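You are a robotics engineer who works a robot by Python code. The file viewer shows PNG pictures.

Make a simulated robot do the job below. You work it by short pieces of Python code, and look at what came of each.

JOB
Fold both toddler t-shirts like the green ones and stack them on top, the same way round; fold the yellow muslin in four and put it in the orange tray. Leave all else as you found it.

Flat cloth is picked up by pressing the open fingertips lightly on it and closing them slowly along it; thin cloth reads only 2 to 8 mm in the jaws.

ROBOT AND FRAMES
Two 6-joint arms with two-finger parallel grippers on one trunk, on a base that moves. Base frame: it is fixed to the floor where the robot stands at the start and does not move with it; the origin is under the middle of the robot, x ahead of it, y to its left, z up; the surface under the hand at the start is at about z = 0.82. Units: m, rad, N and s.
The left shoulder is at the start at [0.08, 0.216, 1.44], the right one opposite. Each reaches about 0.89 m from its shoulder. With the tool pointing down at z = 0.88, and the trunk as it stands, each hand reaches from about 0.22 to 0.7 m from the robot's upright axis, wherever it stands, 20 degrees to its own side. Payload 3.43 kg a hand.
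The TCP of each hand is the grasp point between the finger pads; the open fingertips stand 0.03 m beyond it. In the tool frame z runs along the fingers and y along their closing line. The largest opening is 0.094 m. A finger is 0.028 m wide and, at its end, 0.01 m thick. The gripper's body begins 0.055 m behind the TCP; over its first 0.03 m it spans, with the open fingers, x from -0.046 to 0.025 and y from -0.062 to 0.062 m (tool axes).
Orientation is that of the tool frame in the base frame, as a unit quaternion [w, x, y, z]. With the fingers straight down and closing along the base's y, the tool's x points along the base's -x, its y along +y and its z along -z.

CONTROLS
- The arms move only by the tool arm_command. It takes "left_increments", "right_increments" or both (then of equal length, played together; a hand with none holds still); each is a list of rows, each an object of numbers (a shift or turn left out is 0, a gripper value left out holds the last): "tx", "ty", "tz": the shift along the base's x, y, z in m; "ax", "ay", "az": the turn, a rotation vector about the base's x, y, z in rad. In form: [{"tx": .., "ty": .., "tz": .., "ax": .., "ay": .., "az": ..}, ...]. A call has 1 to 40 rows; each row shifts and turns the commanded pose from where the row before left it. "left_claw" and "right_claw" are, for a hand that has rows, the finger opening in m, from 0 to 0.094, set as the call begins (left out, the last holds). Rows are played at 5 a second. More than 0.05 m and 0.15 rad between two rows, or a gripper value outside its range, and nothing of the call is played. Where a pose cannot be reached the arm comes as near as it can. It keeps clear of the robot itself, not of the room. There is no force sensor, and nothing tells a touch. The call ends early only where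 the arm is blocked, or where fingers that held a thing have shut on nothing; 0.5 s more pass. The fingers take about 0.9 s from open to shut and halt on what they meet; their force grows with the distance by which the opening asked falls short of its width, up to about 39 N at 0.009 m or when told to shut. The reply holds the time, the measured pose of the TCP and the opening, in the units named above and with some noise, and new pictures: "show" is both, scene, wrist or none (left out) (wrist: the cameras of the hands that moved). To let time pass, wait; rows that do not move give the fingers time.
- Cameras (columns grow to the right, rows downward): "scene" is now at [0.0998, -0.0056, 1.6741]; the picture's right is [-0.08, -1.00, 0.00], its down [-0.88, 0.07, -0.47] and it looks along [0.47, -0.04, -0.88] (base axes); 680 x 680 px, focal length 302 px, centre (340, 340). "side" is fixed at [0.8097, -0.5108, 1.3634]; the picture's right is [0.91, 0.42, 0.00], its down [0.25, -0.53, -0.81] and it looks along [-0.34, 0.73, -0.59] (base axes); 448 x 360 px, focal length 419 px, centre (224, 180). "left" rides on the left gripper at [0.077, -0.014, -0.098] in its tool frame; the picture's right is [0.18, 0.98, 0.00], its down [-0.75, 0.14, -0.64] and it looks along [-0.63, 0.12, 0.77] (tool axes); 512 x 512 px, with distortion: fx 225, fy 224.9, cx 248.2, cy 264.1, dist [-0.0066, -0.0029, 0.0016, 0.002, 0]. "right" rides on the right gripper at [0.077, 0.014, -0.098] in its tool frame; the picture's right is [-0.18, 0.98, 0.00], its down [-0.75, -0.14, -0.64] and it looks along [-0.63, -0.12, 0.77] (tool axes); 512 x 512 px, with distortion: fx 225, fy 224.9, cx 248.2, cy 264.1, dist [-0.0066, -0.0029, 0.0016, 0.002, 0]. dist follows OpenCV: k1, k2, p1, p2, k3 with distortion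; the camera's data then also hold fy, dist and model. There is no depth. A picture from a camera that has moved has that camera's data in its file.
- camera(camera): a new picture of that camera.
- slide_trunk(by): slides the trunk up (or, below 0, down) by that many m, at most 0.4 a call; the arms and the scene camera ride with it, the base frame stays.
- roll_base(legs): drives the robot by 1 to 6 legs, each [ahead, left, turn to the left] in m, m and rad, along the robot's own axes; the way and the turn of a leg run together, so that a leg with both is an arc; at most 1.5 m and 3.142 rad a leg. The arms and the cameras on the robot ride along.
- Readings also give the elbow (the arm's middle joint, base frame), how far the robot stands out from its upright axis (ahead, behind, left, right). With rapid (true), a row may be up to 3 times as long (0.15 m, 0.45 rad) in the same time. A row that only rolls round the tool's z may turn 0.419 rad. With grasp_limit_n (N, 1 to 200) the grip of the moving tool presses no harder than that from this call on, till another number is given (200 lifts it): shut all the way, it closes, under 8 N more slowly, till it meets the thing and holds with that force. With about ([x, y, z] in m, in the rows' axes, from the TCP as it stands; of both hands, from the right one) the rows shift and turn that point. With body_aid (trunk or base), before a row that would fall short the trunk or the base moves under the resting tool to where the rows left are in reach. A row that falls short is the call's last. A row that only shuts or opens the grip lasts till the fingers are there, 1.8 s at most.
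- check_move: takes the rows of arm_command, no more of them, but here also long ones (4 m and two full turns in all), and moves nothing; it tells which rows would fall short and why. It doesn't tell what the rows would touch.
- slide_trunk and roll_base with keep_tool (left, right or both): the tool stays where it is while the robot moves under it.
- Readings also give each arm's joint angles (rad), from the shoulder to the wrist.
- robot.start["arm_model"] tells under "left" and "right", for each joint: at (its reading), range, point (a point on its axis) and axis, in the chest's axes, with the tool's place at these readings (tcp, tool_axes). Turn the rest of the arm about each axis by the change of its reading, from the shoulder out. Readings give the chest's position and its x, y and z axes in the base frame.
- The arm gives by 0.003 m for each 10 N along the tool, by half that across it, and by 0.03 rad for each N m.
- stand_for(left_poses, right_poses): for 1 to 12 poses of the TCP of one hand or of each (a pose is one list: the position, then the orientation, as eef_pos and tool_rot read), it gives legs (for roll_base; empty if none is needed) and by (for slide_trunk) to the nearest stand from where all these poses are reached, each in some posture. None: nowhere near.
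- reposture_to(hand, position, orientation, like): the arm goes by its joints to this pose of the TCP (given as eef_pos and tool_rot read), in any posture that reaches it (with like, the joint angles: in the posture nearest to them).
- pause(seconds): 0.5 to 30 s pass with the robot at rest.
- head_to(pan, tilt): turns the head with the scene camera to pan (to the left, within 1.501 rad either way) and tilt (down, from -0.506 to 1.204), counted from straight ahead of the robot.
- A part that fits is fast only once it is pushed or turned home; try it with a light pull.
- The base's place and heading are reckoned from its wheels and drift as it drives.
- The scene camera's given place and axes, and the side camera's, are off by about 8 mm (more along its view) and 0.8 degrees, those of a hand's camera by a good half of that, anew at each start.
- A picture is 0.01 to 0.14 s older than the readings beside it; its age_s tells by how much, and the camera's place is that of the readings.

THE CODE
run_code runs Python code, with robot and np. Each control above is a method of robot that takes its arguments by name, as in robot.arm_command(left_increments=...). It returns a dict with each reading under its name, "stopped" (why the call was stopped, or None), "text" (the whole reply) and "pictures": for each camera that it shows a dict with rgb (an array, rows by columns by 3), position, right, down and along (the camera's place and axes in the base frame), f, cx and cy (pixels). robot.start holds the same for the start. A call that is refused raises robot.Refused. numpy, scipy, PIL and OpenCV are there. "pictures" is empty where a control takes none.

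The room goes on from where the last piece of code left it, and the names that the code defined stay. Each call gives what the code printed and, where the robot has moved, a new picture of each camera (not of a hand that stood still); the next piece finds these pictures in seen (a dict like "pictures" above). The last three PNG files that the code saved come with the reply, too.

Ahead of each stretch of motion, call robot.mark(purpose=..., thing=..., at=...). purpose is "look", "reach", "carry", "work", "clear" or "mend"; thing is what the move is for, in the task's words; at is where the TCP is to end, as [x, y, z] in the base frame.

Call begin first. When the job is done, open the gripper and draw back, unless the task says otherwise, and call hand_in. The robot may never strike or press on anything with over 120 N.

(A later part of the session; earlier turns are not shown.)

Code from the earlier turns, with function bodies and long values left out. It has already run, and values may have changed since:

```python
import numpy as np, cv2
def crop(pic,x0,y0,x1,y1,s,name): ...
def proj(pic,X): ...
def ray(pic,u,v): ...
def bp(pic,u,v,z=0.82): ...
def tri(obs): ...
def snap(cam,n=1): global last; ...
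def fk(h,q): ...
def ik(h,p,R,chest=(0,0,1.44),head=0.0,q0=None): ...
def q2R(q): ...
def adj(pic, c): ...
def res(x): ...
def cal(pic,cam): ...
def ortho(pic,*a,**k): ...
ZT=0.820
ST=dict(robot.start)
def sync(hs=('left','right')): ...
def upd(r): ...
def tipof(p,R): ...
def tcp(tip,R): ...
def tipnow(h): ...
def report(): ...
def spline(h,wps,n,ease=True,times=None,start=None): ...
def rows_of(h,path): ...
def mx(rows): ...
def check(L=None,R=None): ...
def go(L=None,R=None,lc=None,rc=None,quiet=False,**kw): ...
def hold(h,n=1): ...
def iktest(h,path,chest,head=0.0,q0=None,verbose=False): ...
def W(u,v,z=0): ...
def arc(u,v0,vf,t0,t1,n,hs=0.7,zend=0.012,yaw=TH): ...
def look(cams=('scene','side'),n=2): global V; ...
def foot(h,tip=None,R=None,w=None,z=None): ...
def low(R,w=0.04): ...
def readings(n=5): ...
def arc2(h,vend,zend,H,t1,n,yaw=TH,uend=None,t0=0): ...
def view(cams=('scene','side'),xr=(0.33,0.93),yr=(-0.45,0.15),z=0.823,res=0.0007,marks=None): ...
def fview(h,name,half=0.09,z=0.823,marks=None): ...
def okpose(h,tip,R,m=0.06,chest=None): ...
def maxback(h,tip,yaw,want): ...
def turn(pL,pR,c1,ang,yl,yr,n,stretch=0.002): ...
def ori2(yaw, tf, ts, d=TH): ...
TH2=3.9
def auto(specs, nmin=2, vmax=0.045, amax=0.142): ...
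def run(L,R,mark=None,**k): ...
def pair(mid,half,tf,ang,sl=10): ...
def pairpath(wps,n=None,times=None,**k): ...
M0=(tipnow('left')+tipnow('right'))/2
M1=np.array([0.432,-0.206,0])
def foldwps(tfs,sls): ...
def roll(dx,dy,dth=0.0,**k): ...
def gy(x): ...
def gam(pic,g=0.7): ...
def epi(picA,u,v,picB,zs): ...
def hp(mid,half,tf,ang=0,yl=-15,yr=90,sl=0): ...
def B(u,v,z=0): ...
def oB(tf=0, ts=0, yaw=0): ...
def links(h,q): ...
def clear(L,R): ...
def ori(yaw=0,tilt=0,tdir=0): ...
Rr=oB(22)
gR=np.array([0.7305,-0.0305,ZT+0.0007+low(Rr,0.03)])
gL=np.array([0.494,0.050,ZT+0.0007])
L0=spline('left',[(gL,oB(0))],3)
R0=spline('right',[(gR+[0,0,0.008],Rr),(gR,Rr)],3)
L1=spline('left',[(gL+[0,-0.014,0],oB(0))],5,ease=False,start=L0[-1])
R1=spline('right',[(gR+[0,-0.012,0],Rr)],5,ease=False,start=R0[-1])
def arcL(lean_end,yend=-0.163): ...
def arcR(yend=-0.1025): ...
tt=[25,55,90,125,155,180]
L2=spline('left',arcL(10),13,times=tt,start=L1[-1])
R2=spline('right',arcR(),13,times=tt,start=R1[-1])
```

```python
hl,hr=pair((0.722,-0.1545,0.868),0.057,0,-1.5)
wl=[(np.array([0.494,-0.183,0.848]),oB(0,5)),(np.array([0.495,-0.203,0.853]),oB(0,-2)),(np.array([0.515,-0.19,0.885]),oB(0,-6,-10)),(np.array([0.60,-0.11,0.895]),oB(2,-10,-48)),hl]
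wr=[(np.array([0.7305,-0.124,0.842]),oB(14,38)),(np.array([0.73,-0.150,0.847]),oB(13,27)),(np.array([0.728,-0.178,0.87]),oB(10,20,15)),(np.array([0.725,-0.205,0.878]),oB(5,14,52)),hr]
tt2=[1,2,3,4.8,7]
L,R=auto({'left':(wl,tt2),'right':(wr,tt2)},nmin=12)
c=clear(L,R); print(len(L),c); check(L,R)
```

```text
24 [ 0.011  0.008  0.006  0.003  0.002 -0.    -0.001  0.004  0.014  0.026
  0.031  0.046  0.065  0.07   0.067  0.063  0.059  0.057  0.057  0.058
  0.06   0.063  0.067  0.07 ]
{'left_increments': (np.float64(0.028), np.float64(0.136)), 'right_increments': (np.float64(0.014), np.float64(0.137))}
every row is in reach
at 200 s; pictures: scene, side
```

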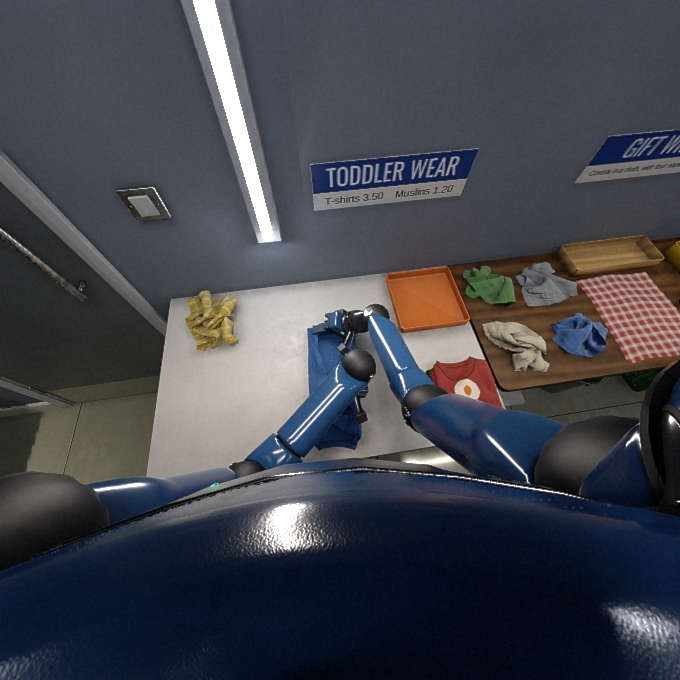

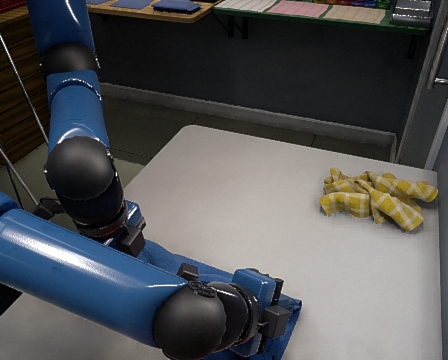

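```python
wl=[(np.array([0.494,-0.183,0.848]),oB(0,2)),(np.array([0.495,-0.201,0.853]),oB(0,-6)),(np.array([0.512,-0.188,0.885]),oB(0,-9,-14)),(np.array([0.60,-0.11,0.895]),oB(2,-10,-52)),hl]
wr=[(np.array([0.7305,-0.124,0.842]),oB(14,42)),(np.array([0.73,-0.150,0.847]),oB(13,33)),(np.array([0.728,-0.178,0.87]),oB(10,25,14)),(np.array([0.725,-0.205,0.878]),oB(5,15,52)),hr]
tt2=[1,2,3.1,5.8,8.2]
L,R=auto({'left':(wl,tt2),'right':(wr,tt2)},nmin=12)
c=clear(L,R); print(len(L),c)
assert c.min()>0.005
r=run(L,R,('clear','blue t-shirt'),lc=0.026,rc=0.026)
view(xr=(0.33,0.83),yr=(-0.40,0.10))
fview('left','b.png',z=0.828); fview('right','c.png',z=0.828)
```

```text
20 [0.014 0.017 0.021 0.024 0.027 0.035 0.036 0.038 0.05  0.066 0.078 0.074
 0.069 0.063 0.06  0.059 0.06  0.063 0.066 0.07 ]
{'left_increments': (np.float64(0.026), np.float64(0.128)), 'right_increments': (np.float64(0.017), np.float64(0.138))}
every row is in reach
left tip [ 0.7231 -0.0972  0.8682] err mm [-0.4  0.4  0.2] rot err 0.005 w 0.0262 q [-0.274, 0.494, 0.0, 1.073, 0.173, -1.524, -1.33]
right tip [ 0.7195 -0.2113  0.8684] err mm [-0.9  0.1  0.4] rot err 0.004 w 0.0258 q [-0.187, 0.435, 0.0, 1.168, 0.173, -1.567, -1.351]
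t 207.4 stopped None chest [0.1423, -0.133, 1.4395] base [0.1378, -0.1355, 0.006]
at 207 s; pictures: scene, right, left, side, a.png, b.png, c.png
```

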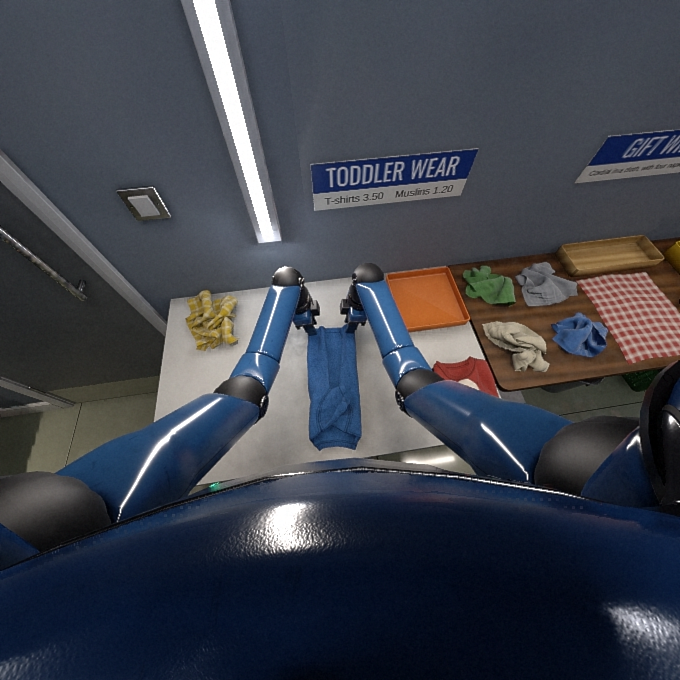

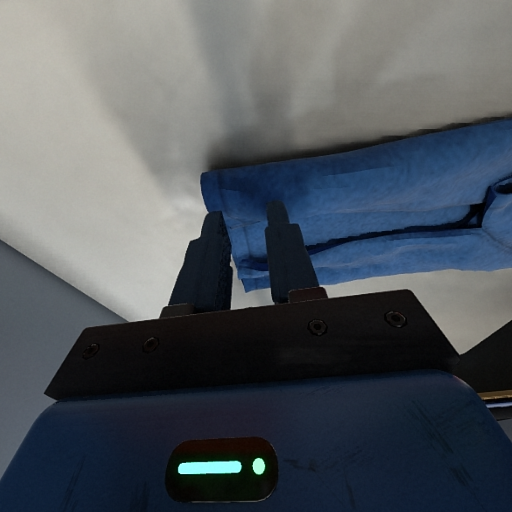

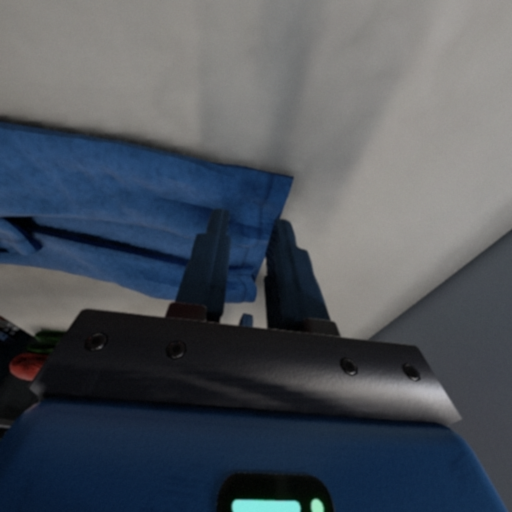

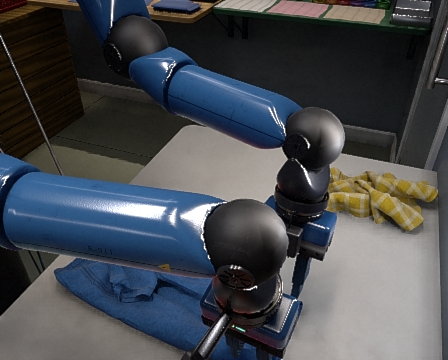

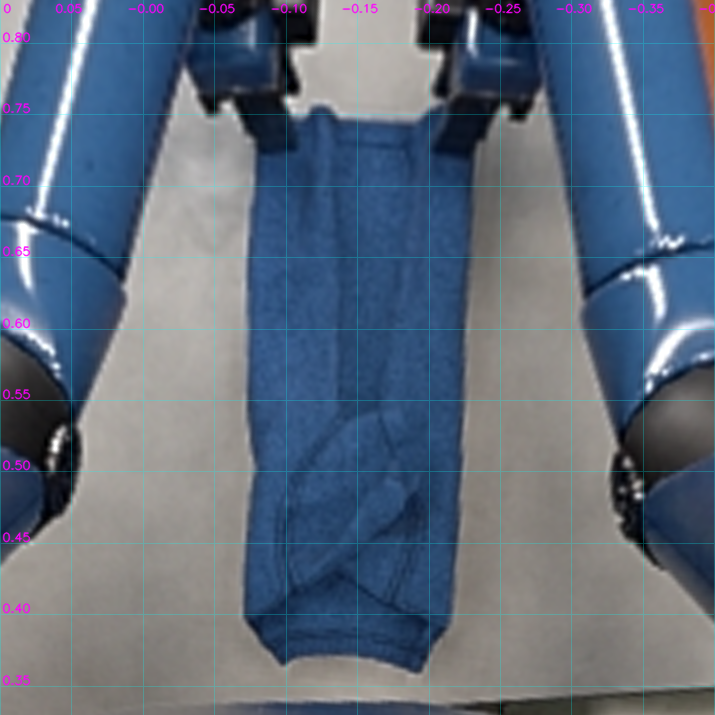

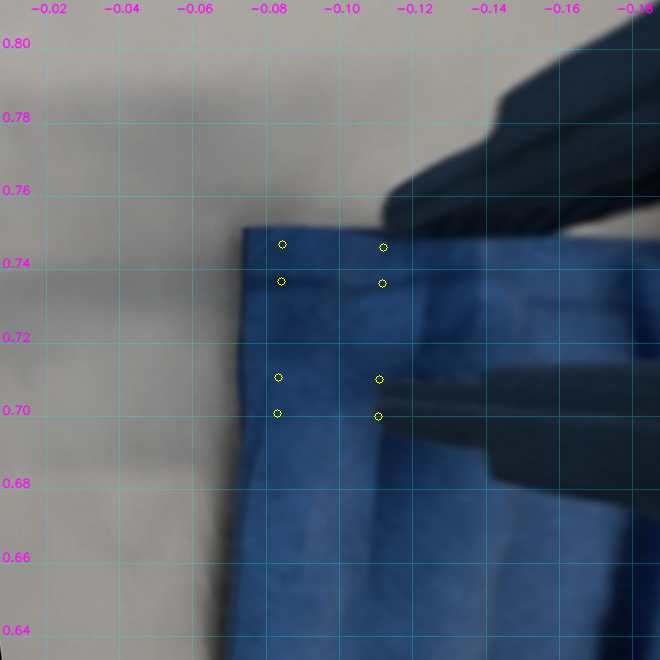

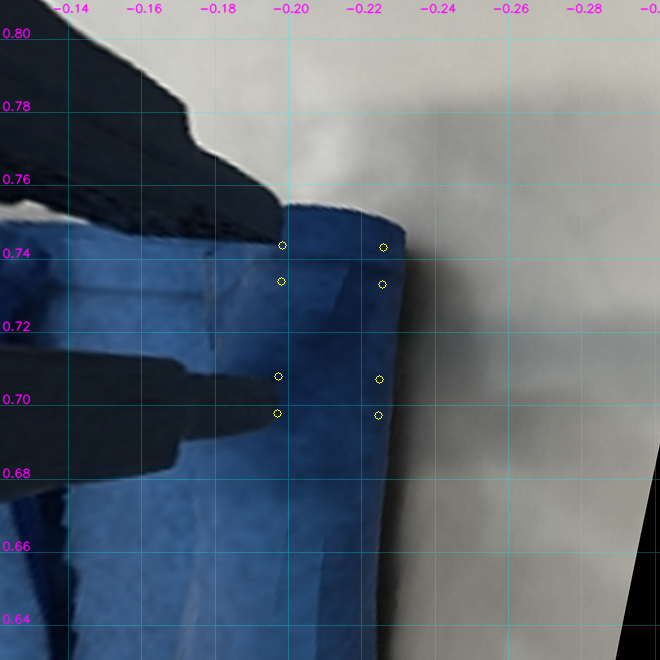

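```python
print(M0,M1,TH2)
print(low(pair((0,0,0),0.057,0,-1)[0][1],0.04))
```

```text
[ 0.72159379 -0.18075462  0.82443107] [ 0.432 -0.206  0.   ] 3.9
0.002431074487337025
at 207 s; pictures: none, as the robot has not moved
```

```python
zp=ZT+0.002+0.0024
m=np.array([0.7255,-0.1525,zp]); A=-1.0
L0,R0=pairpath([(m+[0,0,0.015],0.056,0,A),(m,0.056,0,A)],n=4)
r=run(L0,R0,('reach','blue t-shirt, hem'),lc=0.04,rc=0.04)
M0=m+[-0.016,0.0003,0]
L1,R1=pairpath([(M0,0.056,0,A)],n=5,ease=False)
r=run(L1,R1,None,lc=0.0,rc=0.0)
fview('left','a.png',z=0.826); fview('right','b.png',z=0.826)
```

```text
{'left_increments': (np.float64(0.013), np.float64(0.004)), 'right_increments': (np.float64(0.013), np.float64(0.004))}
every row is in reach
left tip [ 0.7264 -0.0964  0.8263] err mm [-0.1  0.3  1.9] rot err 0.006 w 0.0403 q [-0.269, 0.541, 0.0, 0.859, 0.178, -1.36, -1.356]
right tip [ 0.7233 -0.2086  0.8262] err mm [-1.1 -0.1  1.8] rot err 0.002 w 0.0399 q [-0.19, 0.48, 0.0, 0.962, 0.175, -1.408, -1.382]
t 208.8 stopped None chest [0.1416, -0.1331, 1.4396] base [0.1378, -0.1355, 0.006]
{'left_increments': (np.float64(0.003), np.float64(0.0)), 'right_increments': (np.float64(0.003), np.float64(0.0))}
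every row is in reach
left tip [ 0.7106 -0.096   0.8263] err mm [0.2 0.4 1.9] rot err 0.008 w 0.0046 q [-0.276, 0.476, 0.0, 0.967, 0.178, -1.401, -1.339]
right tip [ 0.7081 -0.2075  0.8267] err mm [-0.3  0.6  2.3] rot err 0.004 w 0.0053 q [-0.197, 0.421, 0.0, 1.058, 0.176, -1.442, -1.37]
t 210.4 stopped None chest [0.1418, -0.1331, 1.4396] base [0.1378, -0.1355, 0.006]
at 210 s; pictures: scene, right, left, side, a.png, b.png
```

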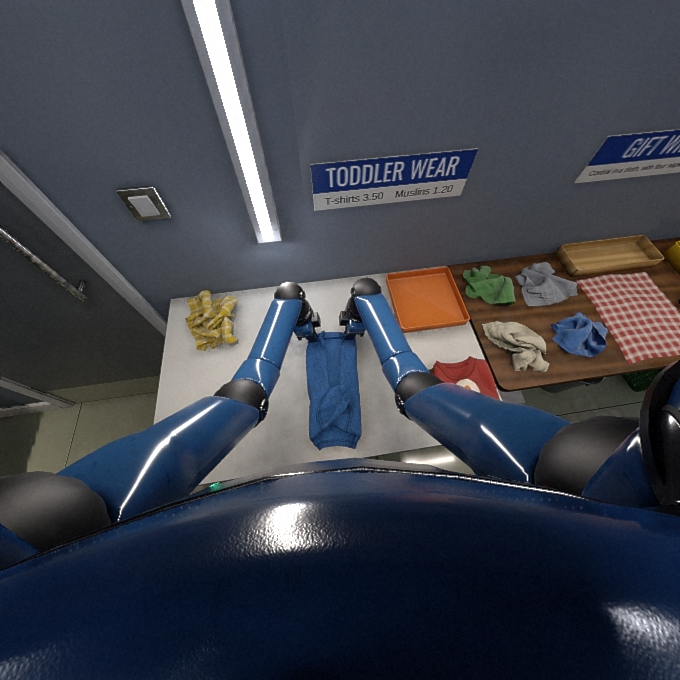

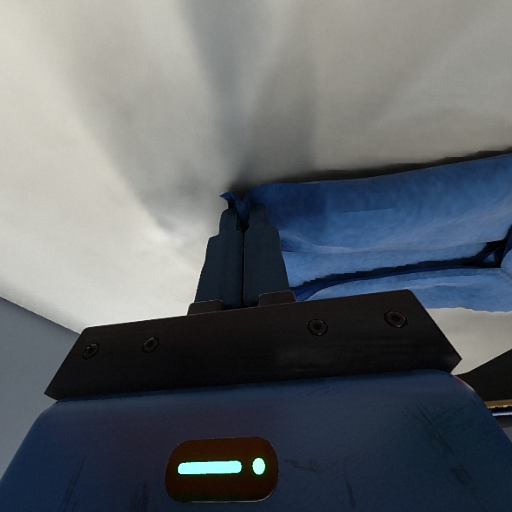

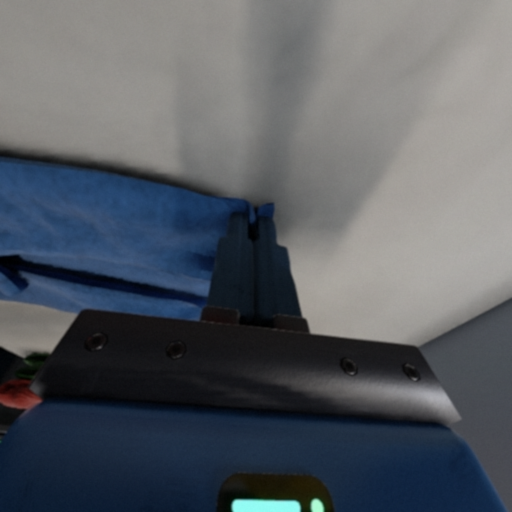

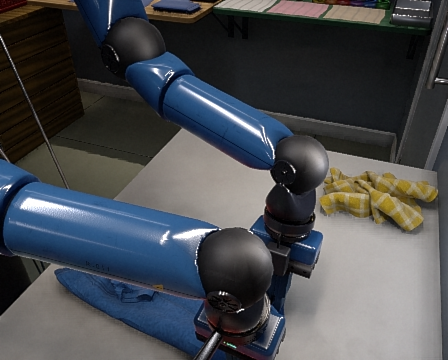

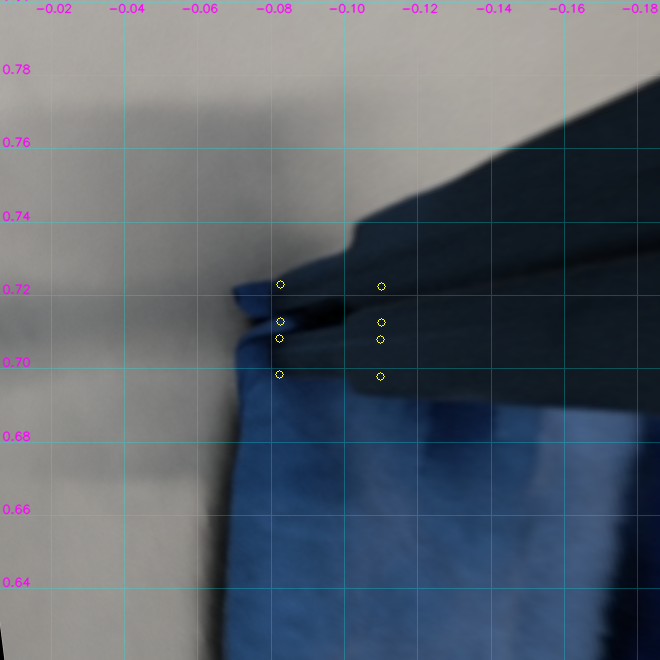

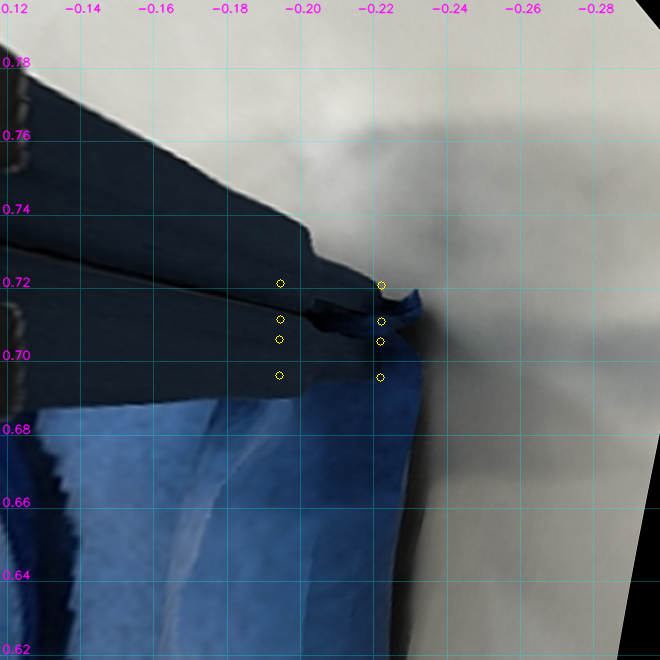

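```python
M1=np.array([0.432,-0.1455,0])
wps=[]
for a,tf in zip([25,55,90,125,150,170],[4,12,22,28,28,28]):
    f=(1-np.cos(np.radians(a)))/2; m=M0+(M1-M0)*f; m[2]=ZT+0.005+0.008*f+0.12*np.sin(np.radians(a))
    wps.append((m,0.056,tf,A-0.5*f,10))
L,R=pairpath(wps,n=16,times=[25,55,90,125,150,170])
c=clear(L,R); print(c.min()); assert c.min()>0.005
r=run(L,R,('work','blue t-shirt, fold in half'))
view(xr=(0.28,0.68),yr=(-0.35,0.05),z=0.835,res=0.0006)
fview('left','b.png',z=0.83,half=0.12); fview('right','c.png',z=0.83,half=0.12)
```

```text
0.068
{'left_increments': (np.float64(0.035), np.float64(0.066)), 'right_increments': (np.float64(0.035), np.float64(0.066))}
every row is in reach
left tip [ 0.4345 -0.0892  0.854 ] err mm [-1.   0.4  0.2] rot err 0.002 w 0.0042 q [-0.887, -0.525, 0.0, 2.058, -0.269, -1.086, -0.688]
right tip [ 0.4315 -0.2015  0.8541] err mm [-1.1  0.1  0.3] rot err 0.003 w 0.0046 q [-0.831, -0.579, 0.0, 2.086, -0.278, -1.059, -0.668]
t 214.3 stopped None chest [0.1422, -0.1332, 1.4395] base [0.1378, -0.1355, 0.006]
at 215 s; pictures: scene, right, left, side, a.png, b.png, c.png
```

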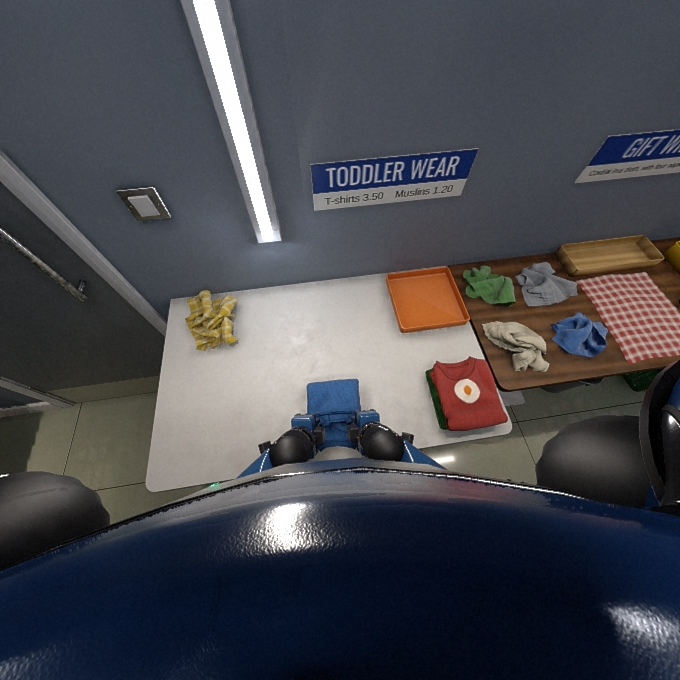

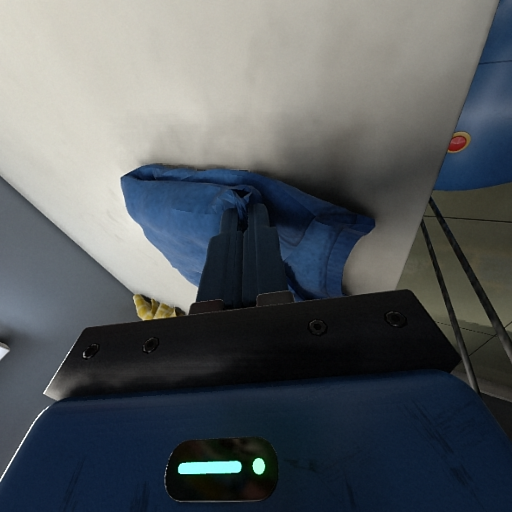

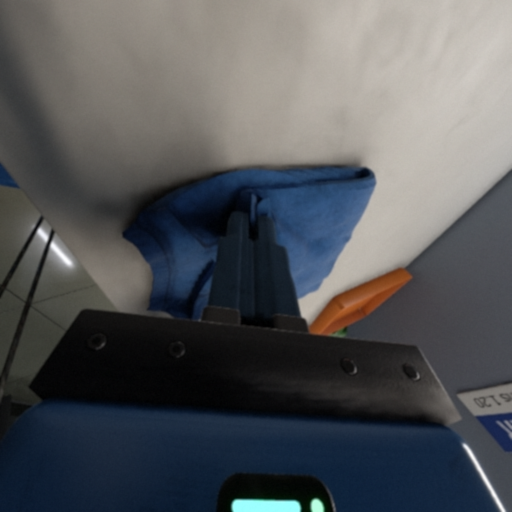

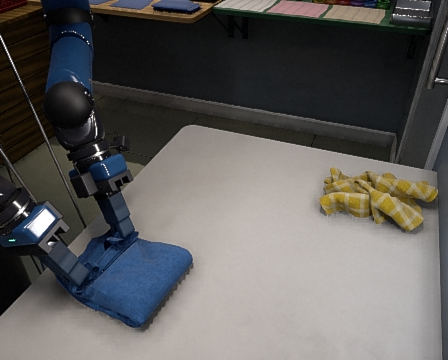

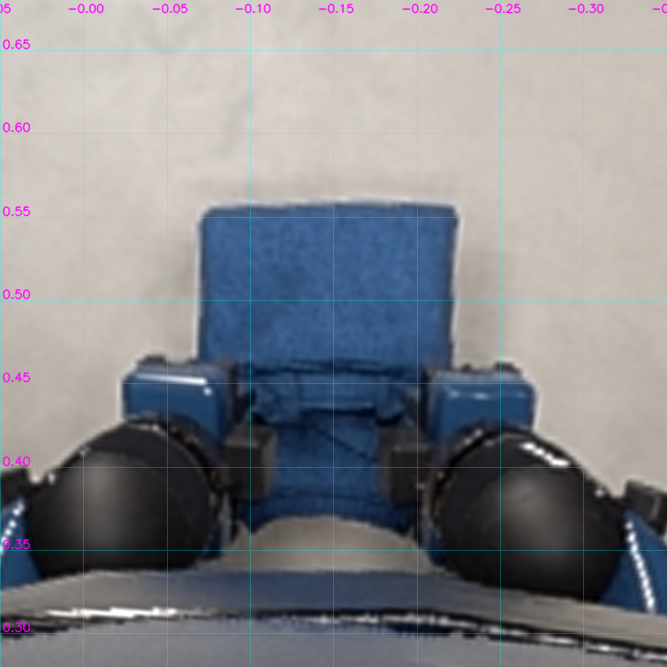

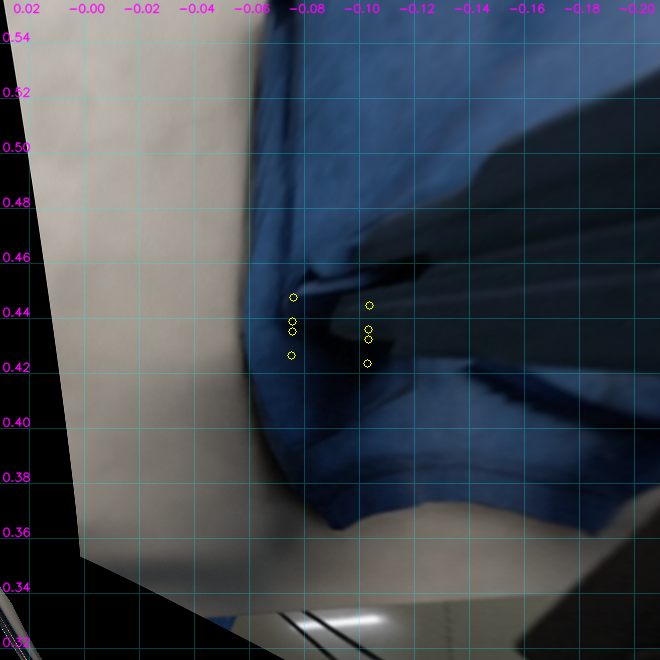

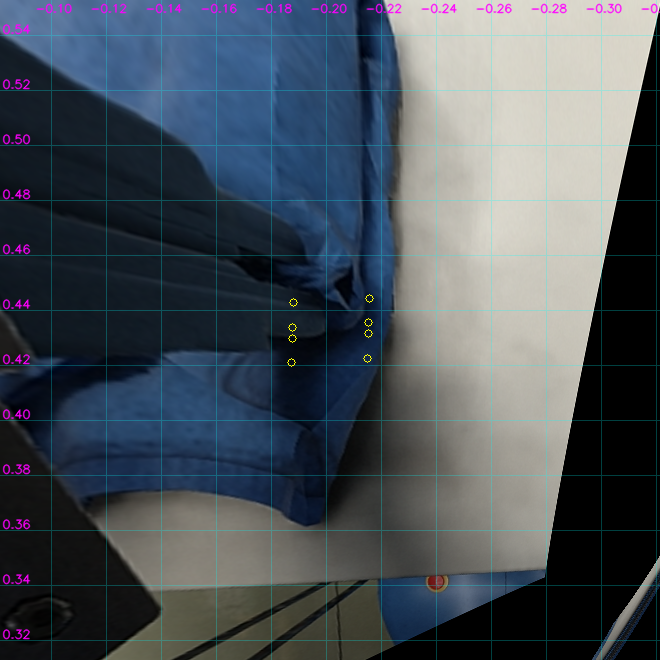

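```python
def yy(x): return -0.1455-(x-0.432)*0.012
wps=[((0.428,yy(0.43),ZT+0.033),0.056,23,-1.5,10),((0.405,yy(0.405),ZT+0.028),0.056,13,-1.5,10),((0.365,yy(0.365),ZT+0.024),0.056,3,-1.5,10),((0.375,yy(0.375),ZT+0.055),0.055,2,-1.2,10),((0.46,yy(0.46),ZT+0.07),0.053,-2,-1,10),((0.535,yy(0.535),ZT+0.055),0.051,-5,-1,10)]
L,R=pairpath(wps,n=17,times=[1.2,2.6,4.2,5.3,7,8.6])
c=clear(L,R); print(c.min()); assert c.min()>0.005
r=run(L,R,('clear','blue t-shirt'),lc=0.03,rc=0.03)
view(xr=(0.28,0.68),yr=(-0.35,0.05),z=0.835,res=0.0006)
fview('left','b.png',z=0.83,half=0.12); fview('right','c.png',z=0.83,half=0.12)
```

```text
0.058
{'left_increments': (np.float64(0.035), np.float64(0.07)), 'right_increments': (np.float64(0.035), np.float64(0.07))}
every row is in reach
left tip [ 0.5351 -0.0955  0.875 ] err mm [-0.8  0.4 -0. ] rot err 0.004 w 0.03 q [-0.394, 0.019, 0.0, 1.754, 0.201, -1.785, -1.15]
right tip [ 0.5333 -0.1976  0.8749] err mm [-0.7  0.3 -0.1] rot err 0.006 w 0.0304 q [-0.318, -0.019, 0.0, 1.796, 0.197, -1.801, -1.178]
t 221.8 stopped None chest [0.1417, -0.1331, 1.4395] base [0.1378, -0.1355, 0.006]
at 222 s; pictures: scene, right, left, side, a.png, b.png, c.png
```

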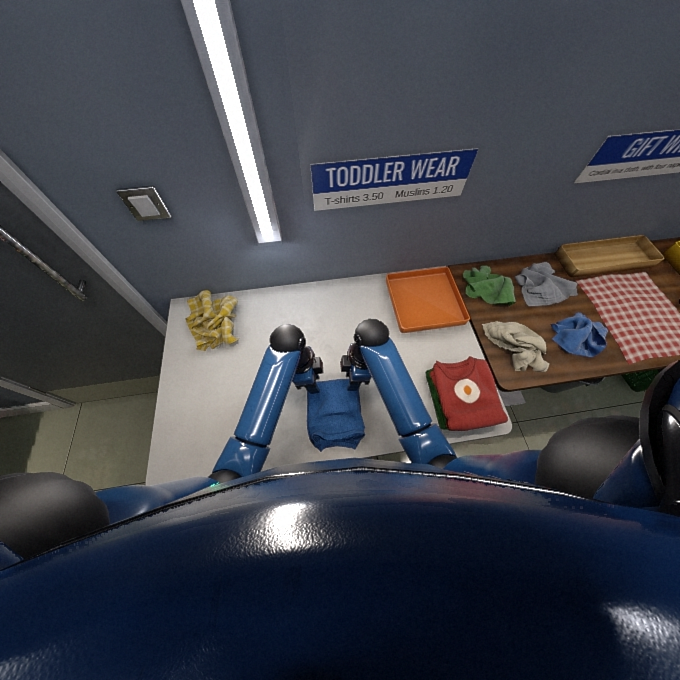

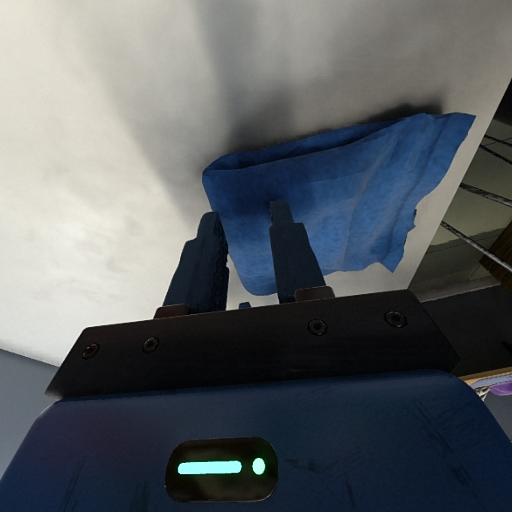

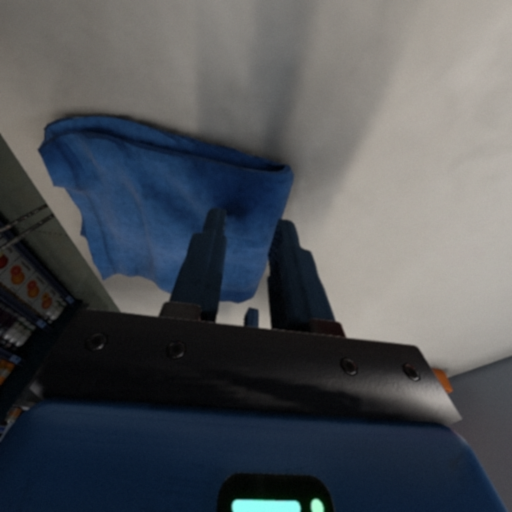

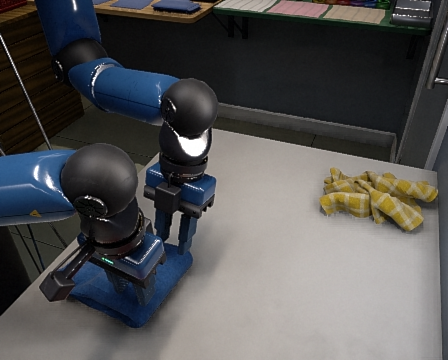

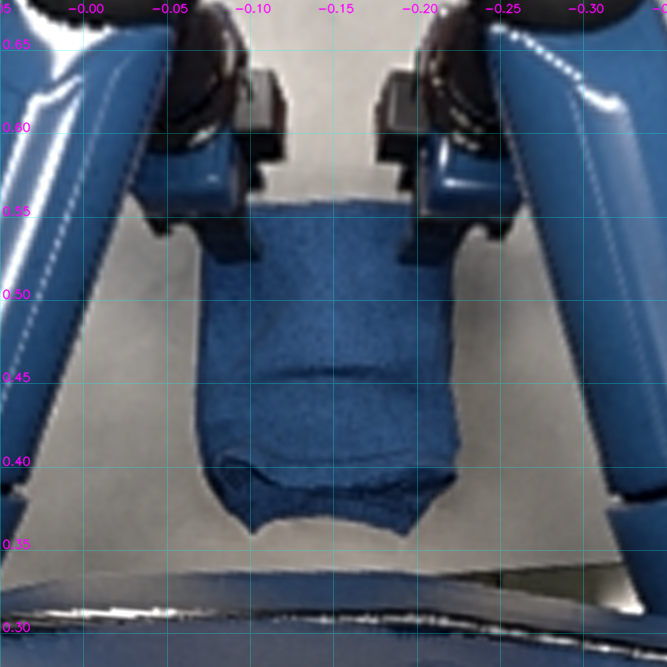

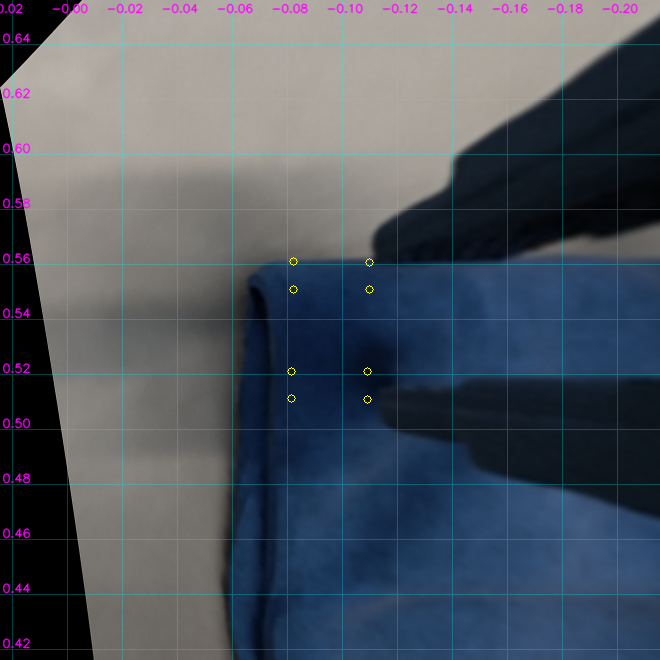

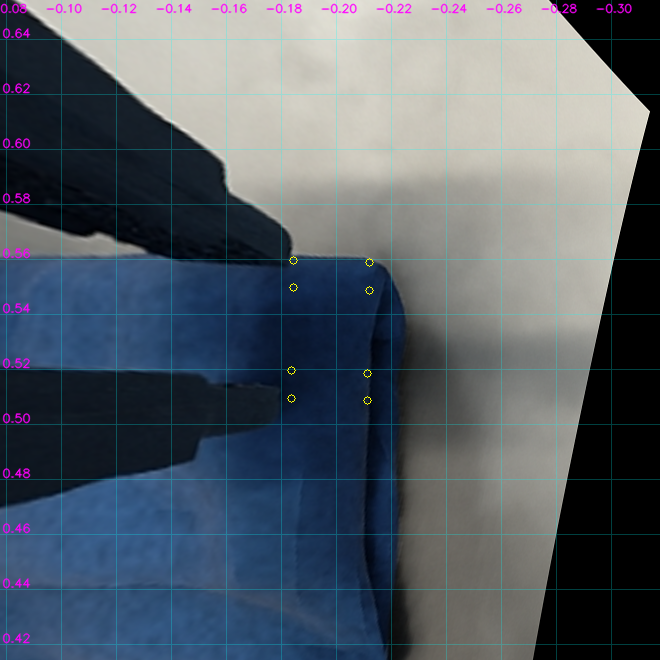

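```python
m=np.array([0.544,-0.1455,ZT+0.007]); A=-0.7
L0,R0=pairpath([(m+[0,0,0.025],0.051,-5,A),(m,0.051,-5,A)],n=5)
r=run(L0,R0,('reach','blue t-shirt, folded edge'),lc=0.05,rc=0.05)
M0=m+[-0.015,0,0]
L1,R1=pairpath([(M0,0.051,-5,A)],n=5,ease=False)
r=run(L1,R1,None,lc=0.0,rc=0.0)
view(xr=(0.30,0.70),yr=(-0.72,-0.32),z=0.87,res=0.0006)
```

```text
{'left_increments': (np.float64(0.012), np.float64(0.002)), 'right_increments': (np.float64(0.012), np.float64(0.002))}
every row is in reach
left tip [ 0.5444 -0.0939  0.8278] err mm [-0.2  0.6  0.8] rot err 0.003 w 0.0502 q [-0.38, 0.04, 0.0, 1.581, 0.197, -1.641, -1.187]
right tip [ 0.5427 -0.1963  0.8284] err mm [-0.6  0.3  1.4] rot err 0.009 w 0.0505 q [-0.312, 0.005, 0.0, 1.625, 0.192, -1.656, -1.213]
t 223.2 stopped None chest [0.142, -0.1332, 1.4397] base [0.1378, -0.1355, 0.006]
{'left_increments': (np.float64(0.003), np.float64(0.0)), 'right_increments': (np.float64(0.003), np.float64(0.0))}
every row is in reach
left tip [ 0.5291 -0.0945  0.8295] err mm [-0.6  0.2  2.5] rot err 0.006 w 0.0091 q [-0.396, -0.002, 0.0, 1.634, 0.201, -1.642, -1.169]
right tip [ 0.5283 -0.1956  0.8292] err mm [0.  0.7 2.2] rot err 0.007 w 0.0087 q [-0.321, -0.033, 0.0, 1.667, 0.201, -1.656, -1.21]
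t 224.9 stopped None chest [0.1412, -0.133, 1.4396] base [0.1378, -0.1355, 0.006]
at 225 s; pictures: scene, right, left, side, a.png
```

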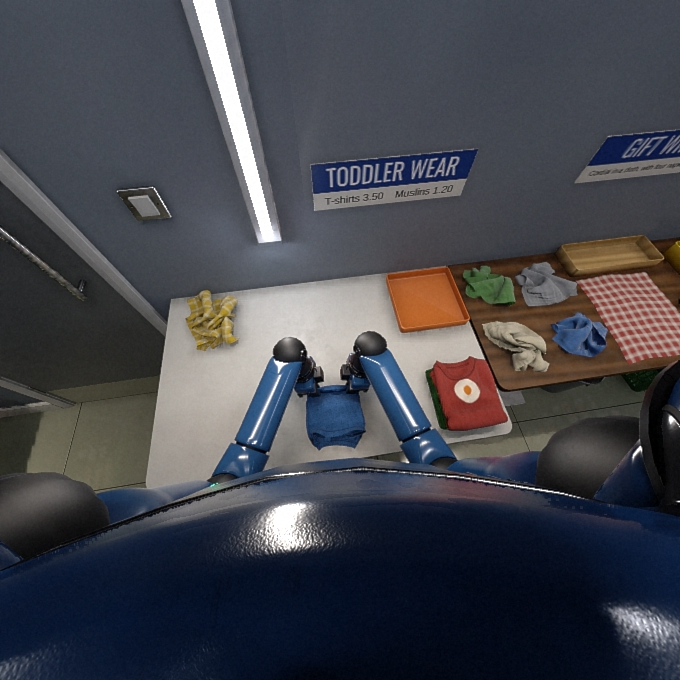

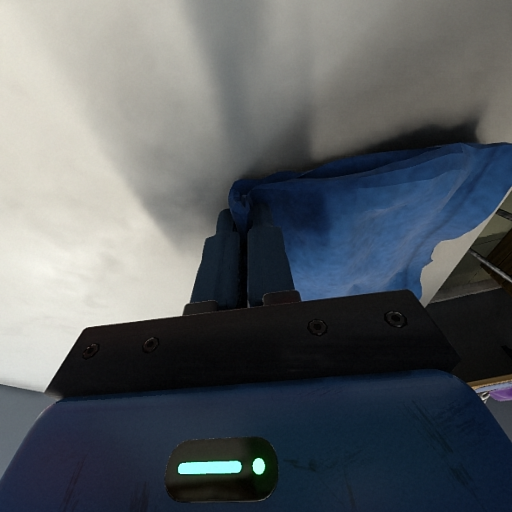

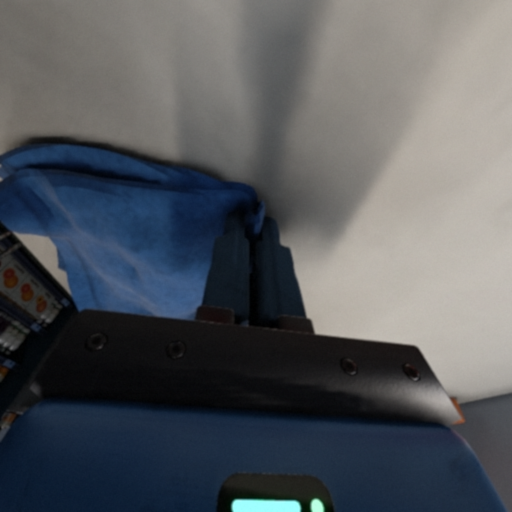

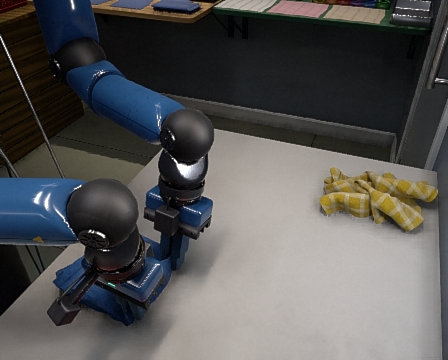

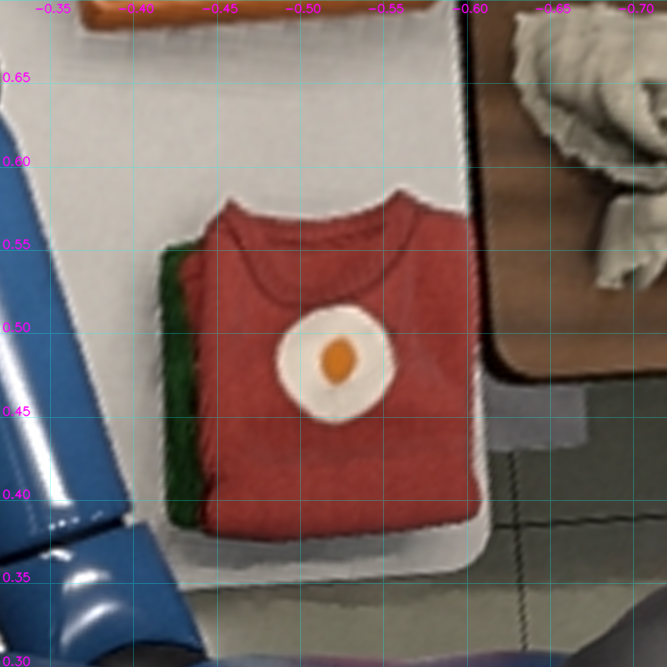

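```python
wps=[((0.522,-0.1455,0.87),0.051,1,A,10),((0.515,-0.1455,0.95),0.051,14,0.5,10),((0.535,-0.1455,1.025),0.051,27,1.8,10),((0.575,-0.1445,1.078),0.051,35,2.7,10)]
L,R=pairpath(wps,nmin=11)
c=clear(L,R); print(len(L),c.min()); assert c.min()>0.005
r=run(L,R,('carry','blue t-shirt'))
look(); crop(V['side'],0,40,250,340,3,'a.png')
```

```text
11 0.058
{'left_increments': (np.float64(0.029), np.float64(0.086)), 'right_increments': (np.float64(0.029), np.float64(0.086))}
every row is in reach
left tip [ 0.5722 -0.0929  1.0777] err mm [-0.2  0.9 -0.2] rot err 0.007 w 0.0072 q [-0.578, -0.093, 0.0, 2.428, -0.185, -1.726, -1.094]
right tip [ 0.5774 -0.1958  1.0781] err mm [ 0.1 -0.4  0.2] rot err 0.008 w 0.0072 q [-0.436, -0.122, 0.0, 2.457, -0.054, -1.71, -1.251]
t 230.7 stopped None chest [0.1428, -0.1332, 1.4395] base [0.1378, -0.1355, 0.006]
at 231 s; pictures: scene, right, left, side, a.png
```

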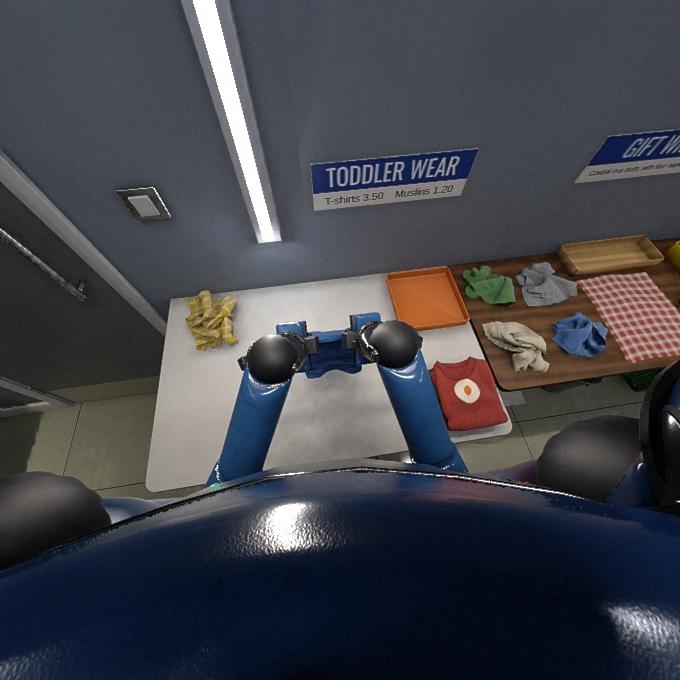

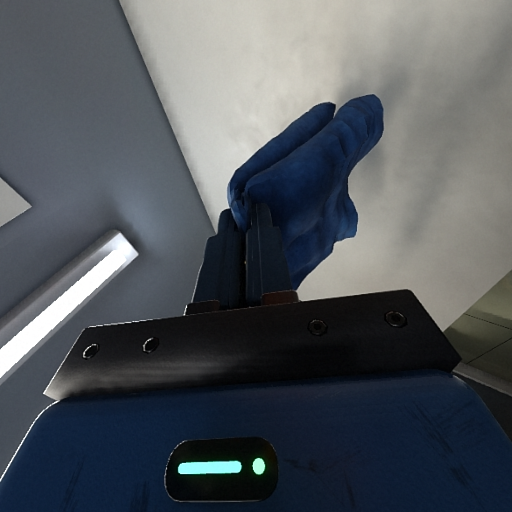

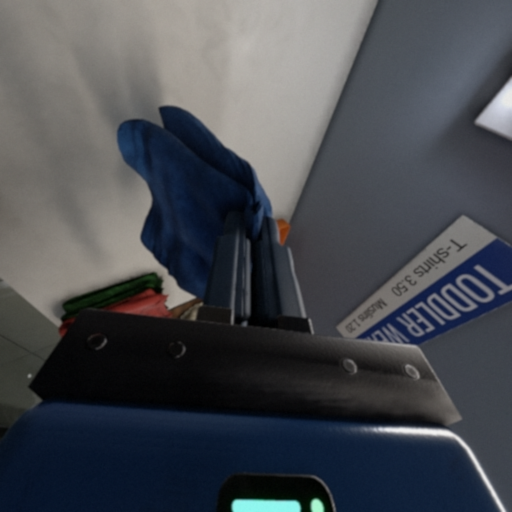

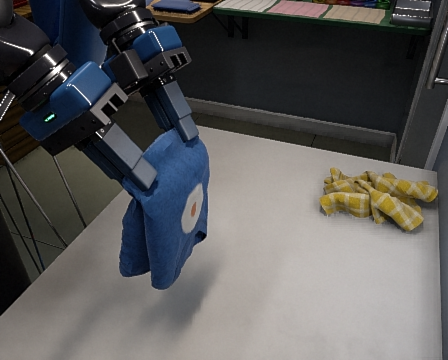

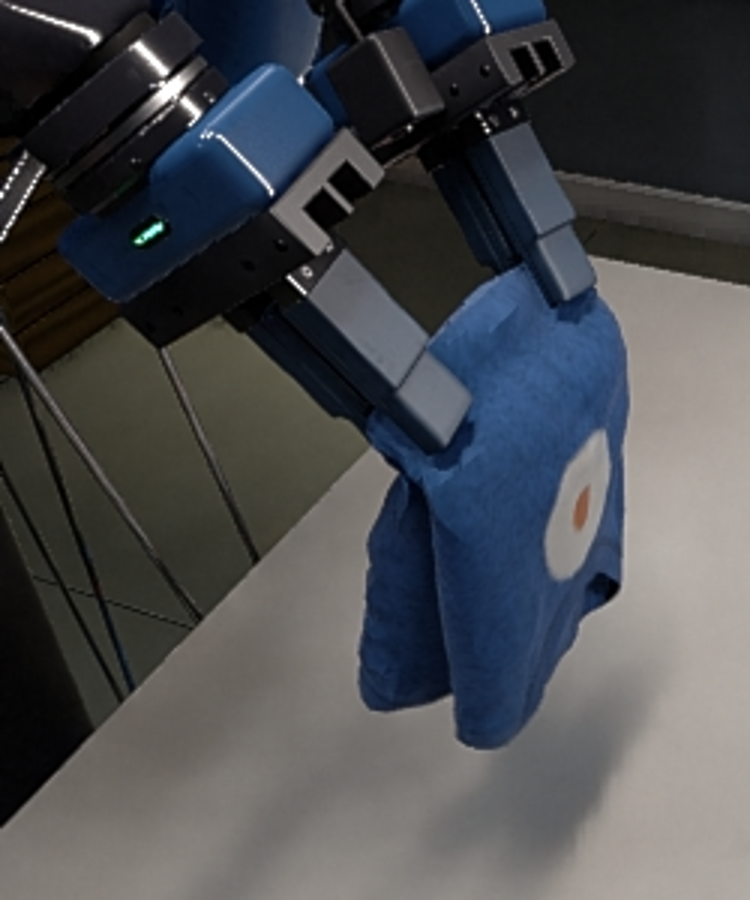

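```python
look(('side','right','left'))
print(tri([(V['side'],163,288),(V['right'],330,104)]))
print(tri([(V['side'],126,275),(V['right'],374,97)]))
robot.mark(purpose='carry',thing='blue t-shirt',at=[0.48,-0.527,1.10])
b=ST['robot x, y, heading']
r=roll(0.06-b[0],-0.517-b[1])
view(xr=(0.30,0.70),yr=(-0.72,-0.32),z=0.87,res=0.0006)
look(('right','left'))
ortho(V['left'],'b.png',xr=(0.33,0.65),yr=(-0.68,-0.36),z=0.87,res=0.0005,grid=0.02)
ortho(V['right'],'c.png',xr=(0.33,0.65),yr=(-0.68,-0.36),z=0.87,res=0.0005,grid=0.02)
```

```text
(array([ 0.58650299, -0.21075872,  0.91355621]), [0.0033525985882125343, 0.00335259858821239])
(array([ 0.54417019, -0.22638579,  0.93674459]), [0.005230825967134847, 0.005230825967134855])
left tip [ 0.4941 -0.4771  1.0773] err mm [0. 0. 0.] rot err 0.0 w 0.0072 q [-0.578, -0.093, 0.0, 2.426, -0.185, -1.724, -1.093]
right tip [ 0.4988 -0.5792  1.078 ] err mm [0. 0. 0.] rot err 0.0 w 0.0072 q [-0.442, -0.126, 0.0, 2.457, -0.061, -1.7, -1.25]
t 235.8 stopped None chest [0.0645, -0.5177, 1.4395] base [0.0678, -0.5202, 0.008]
at 236 s; pictures: scene, right, left, side, a.png, b.png, c.png
```

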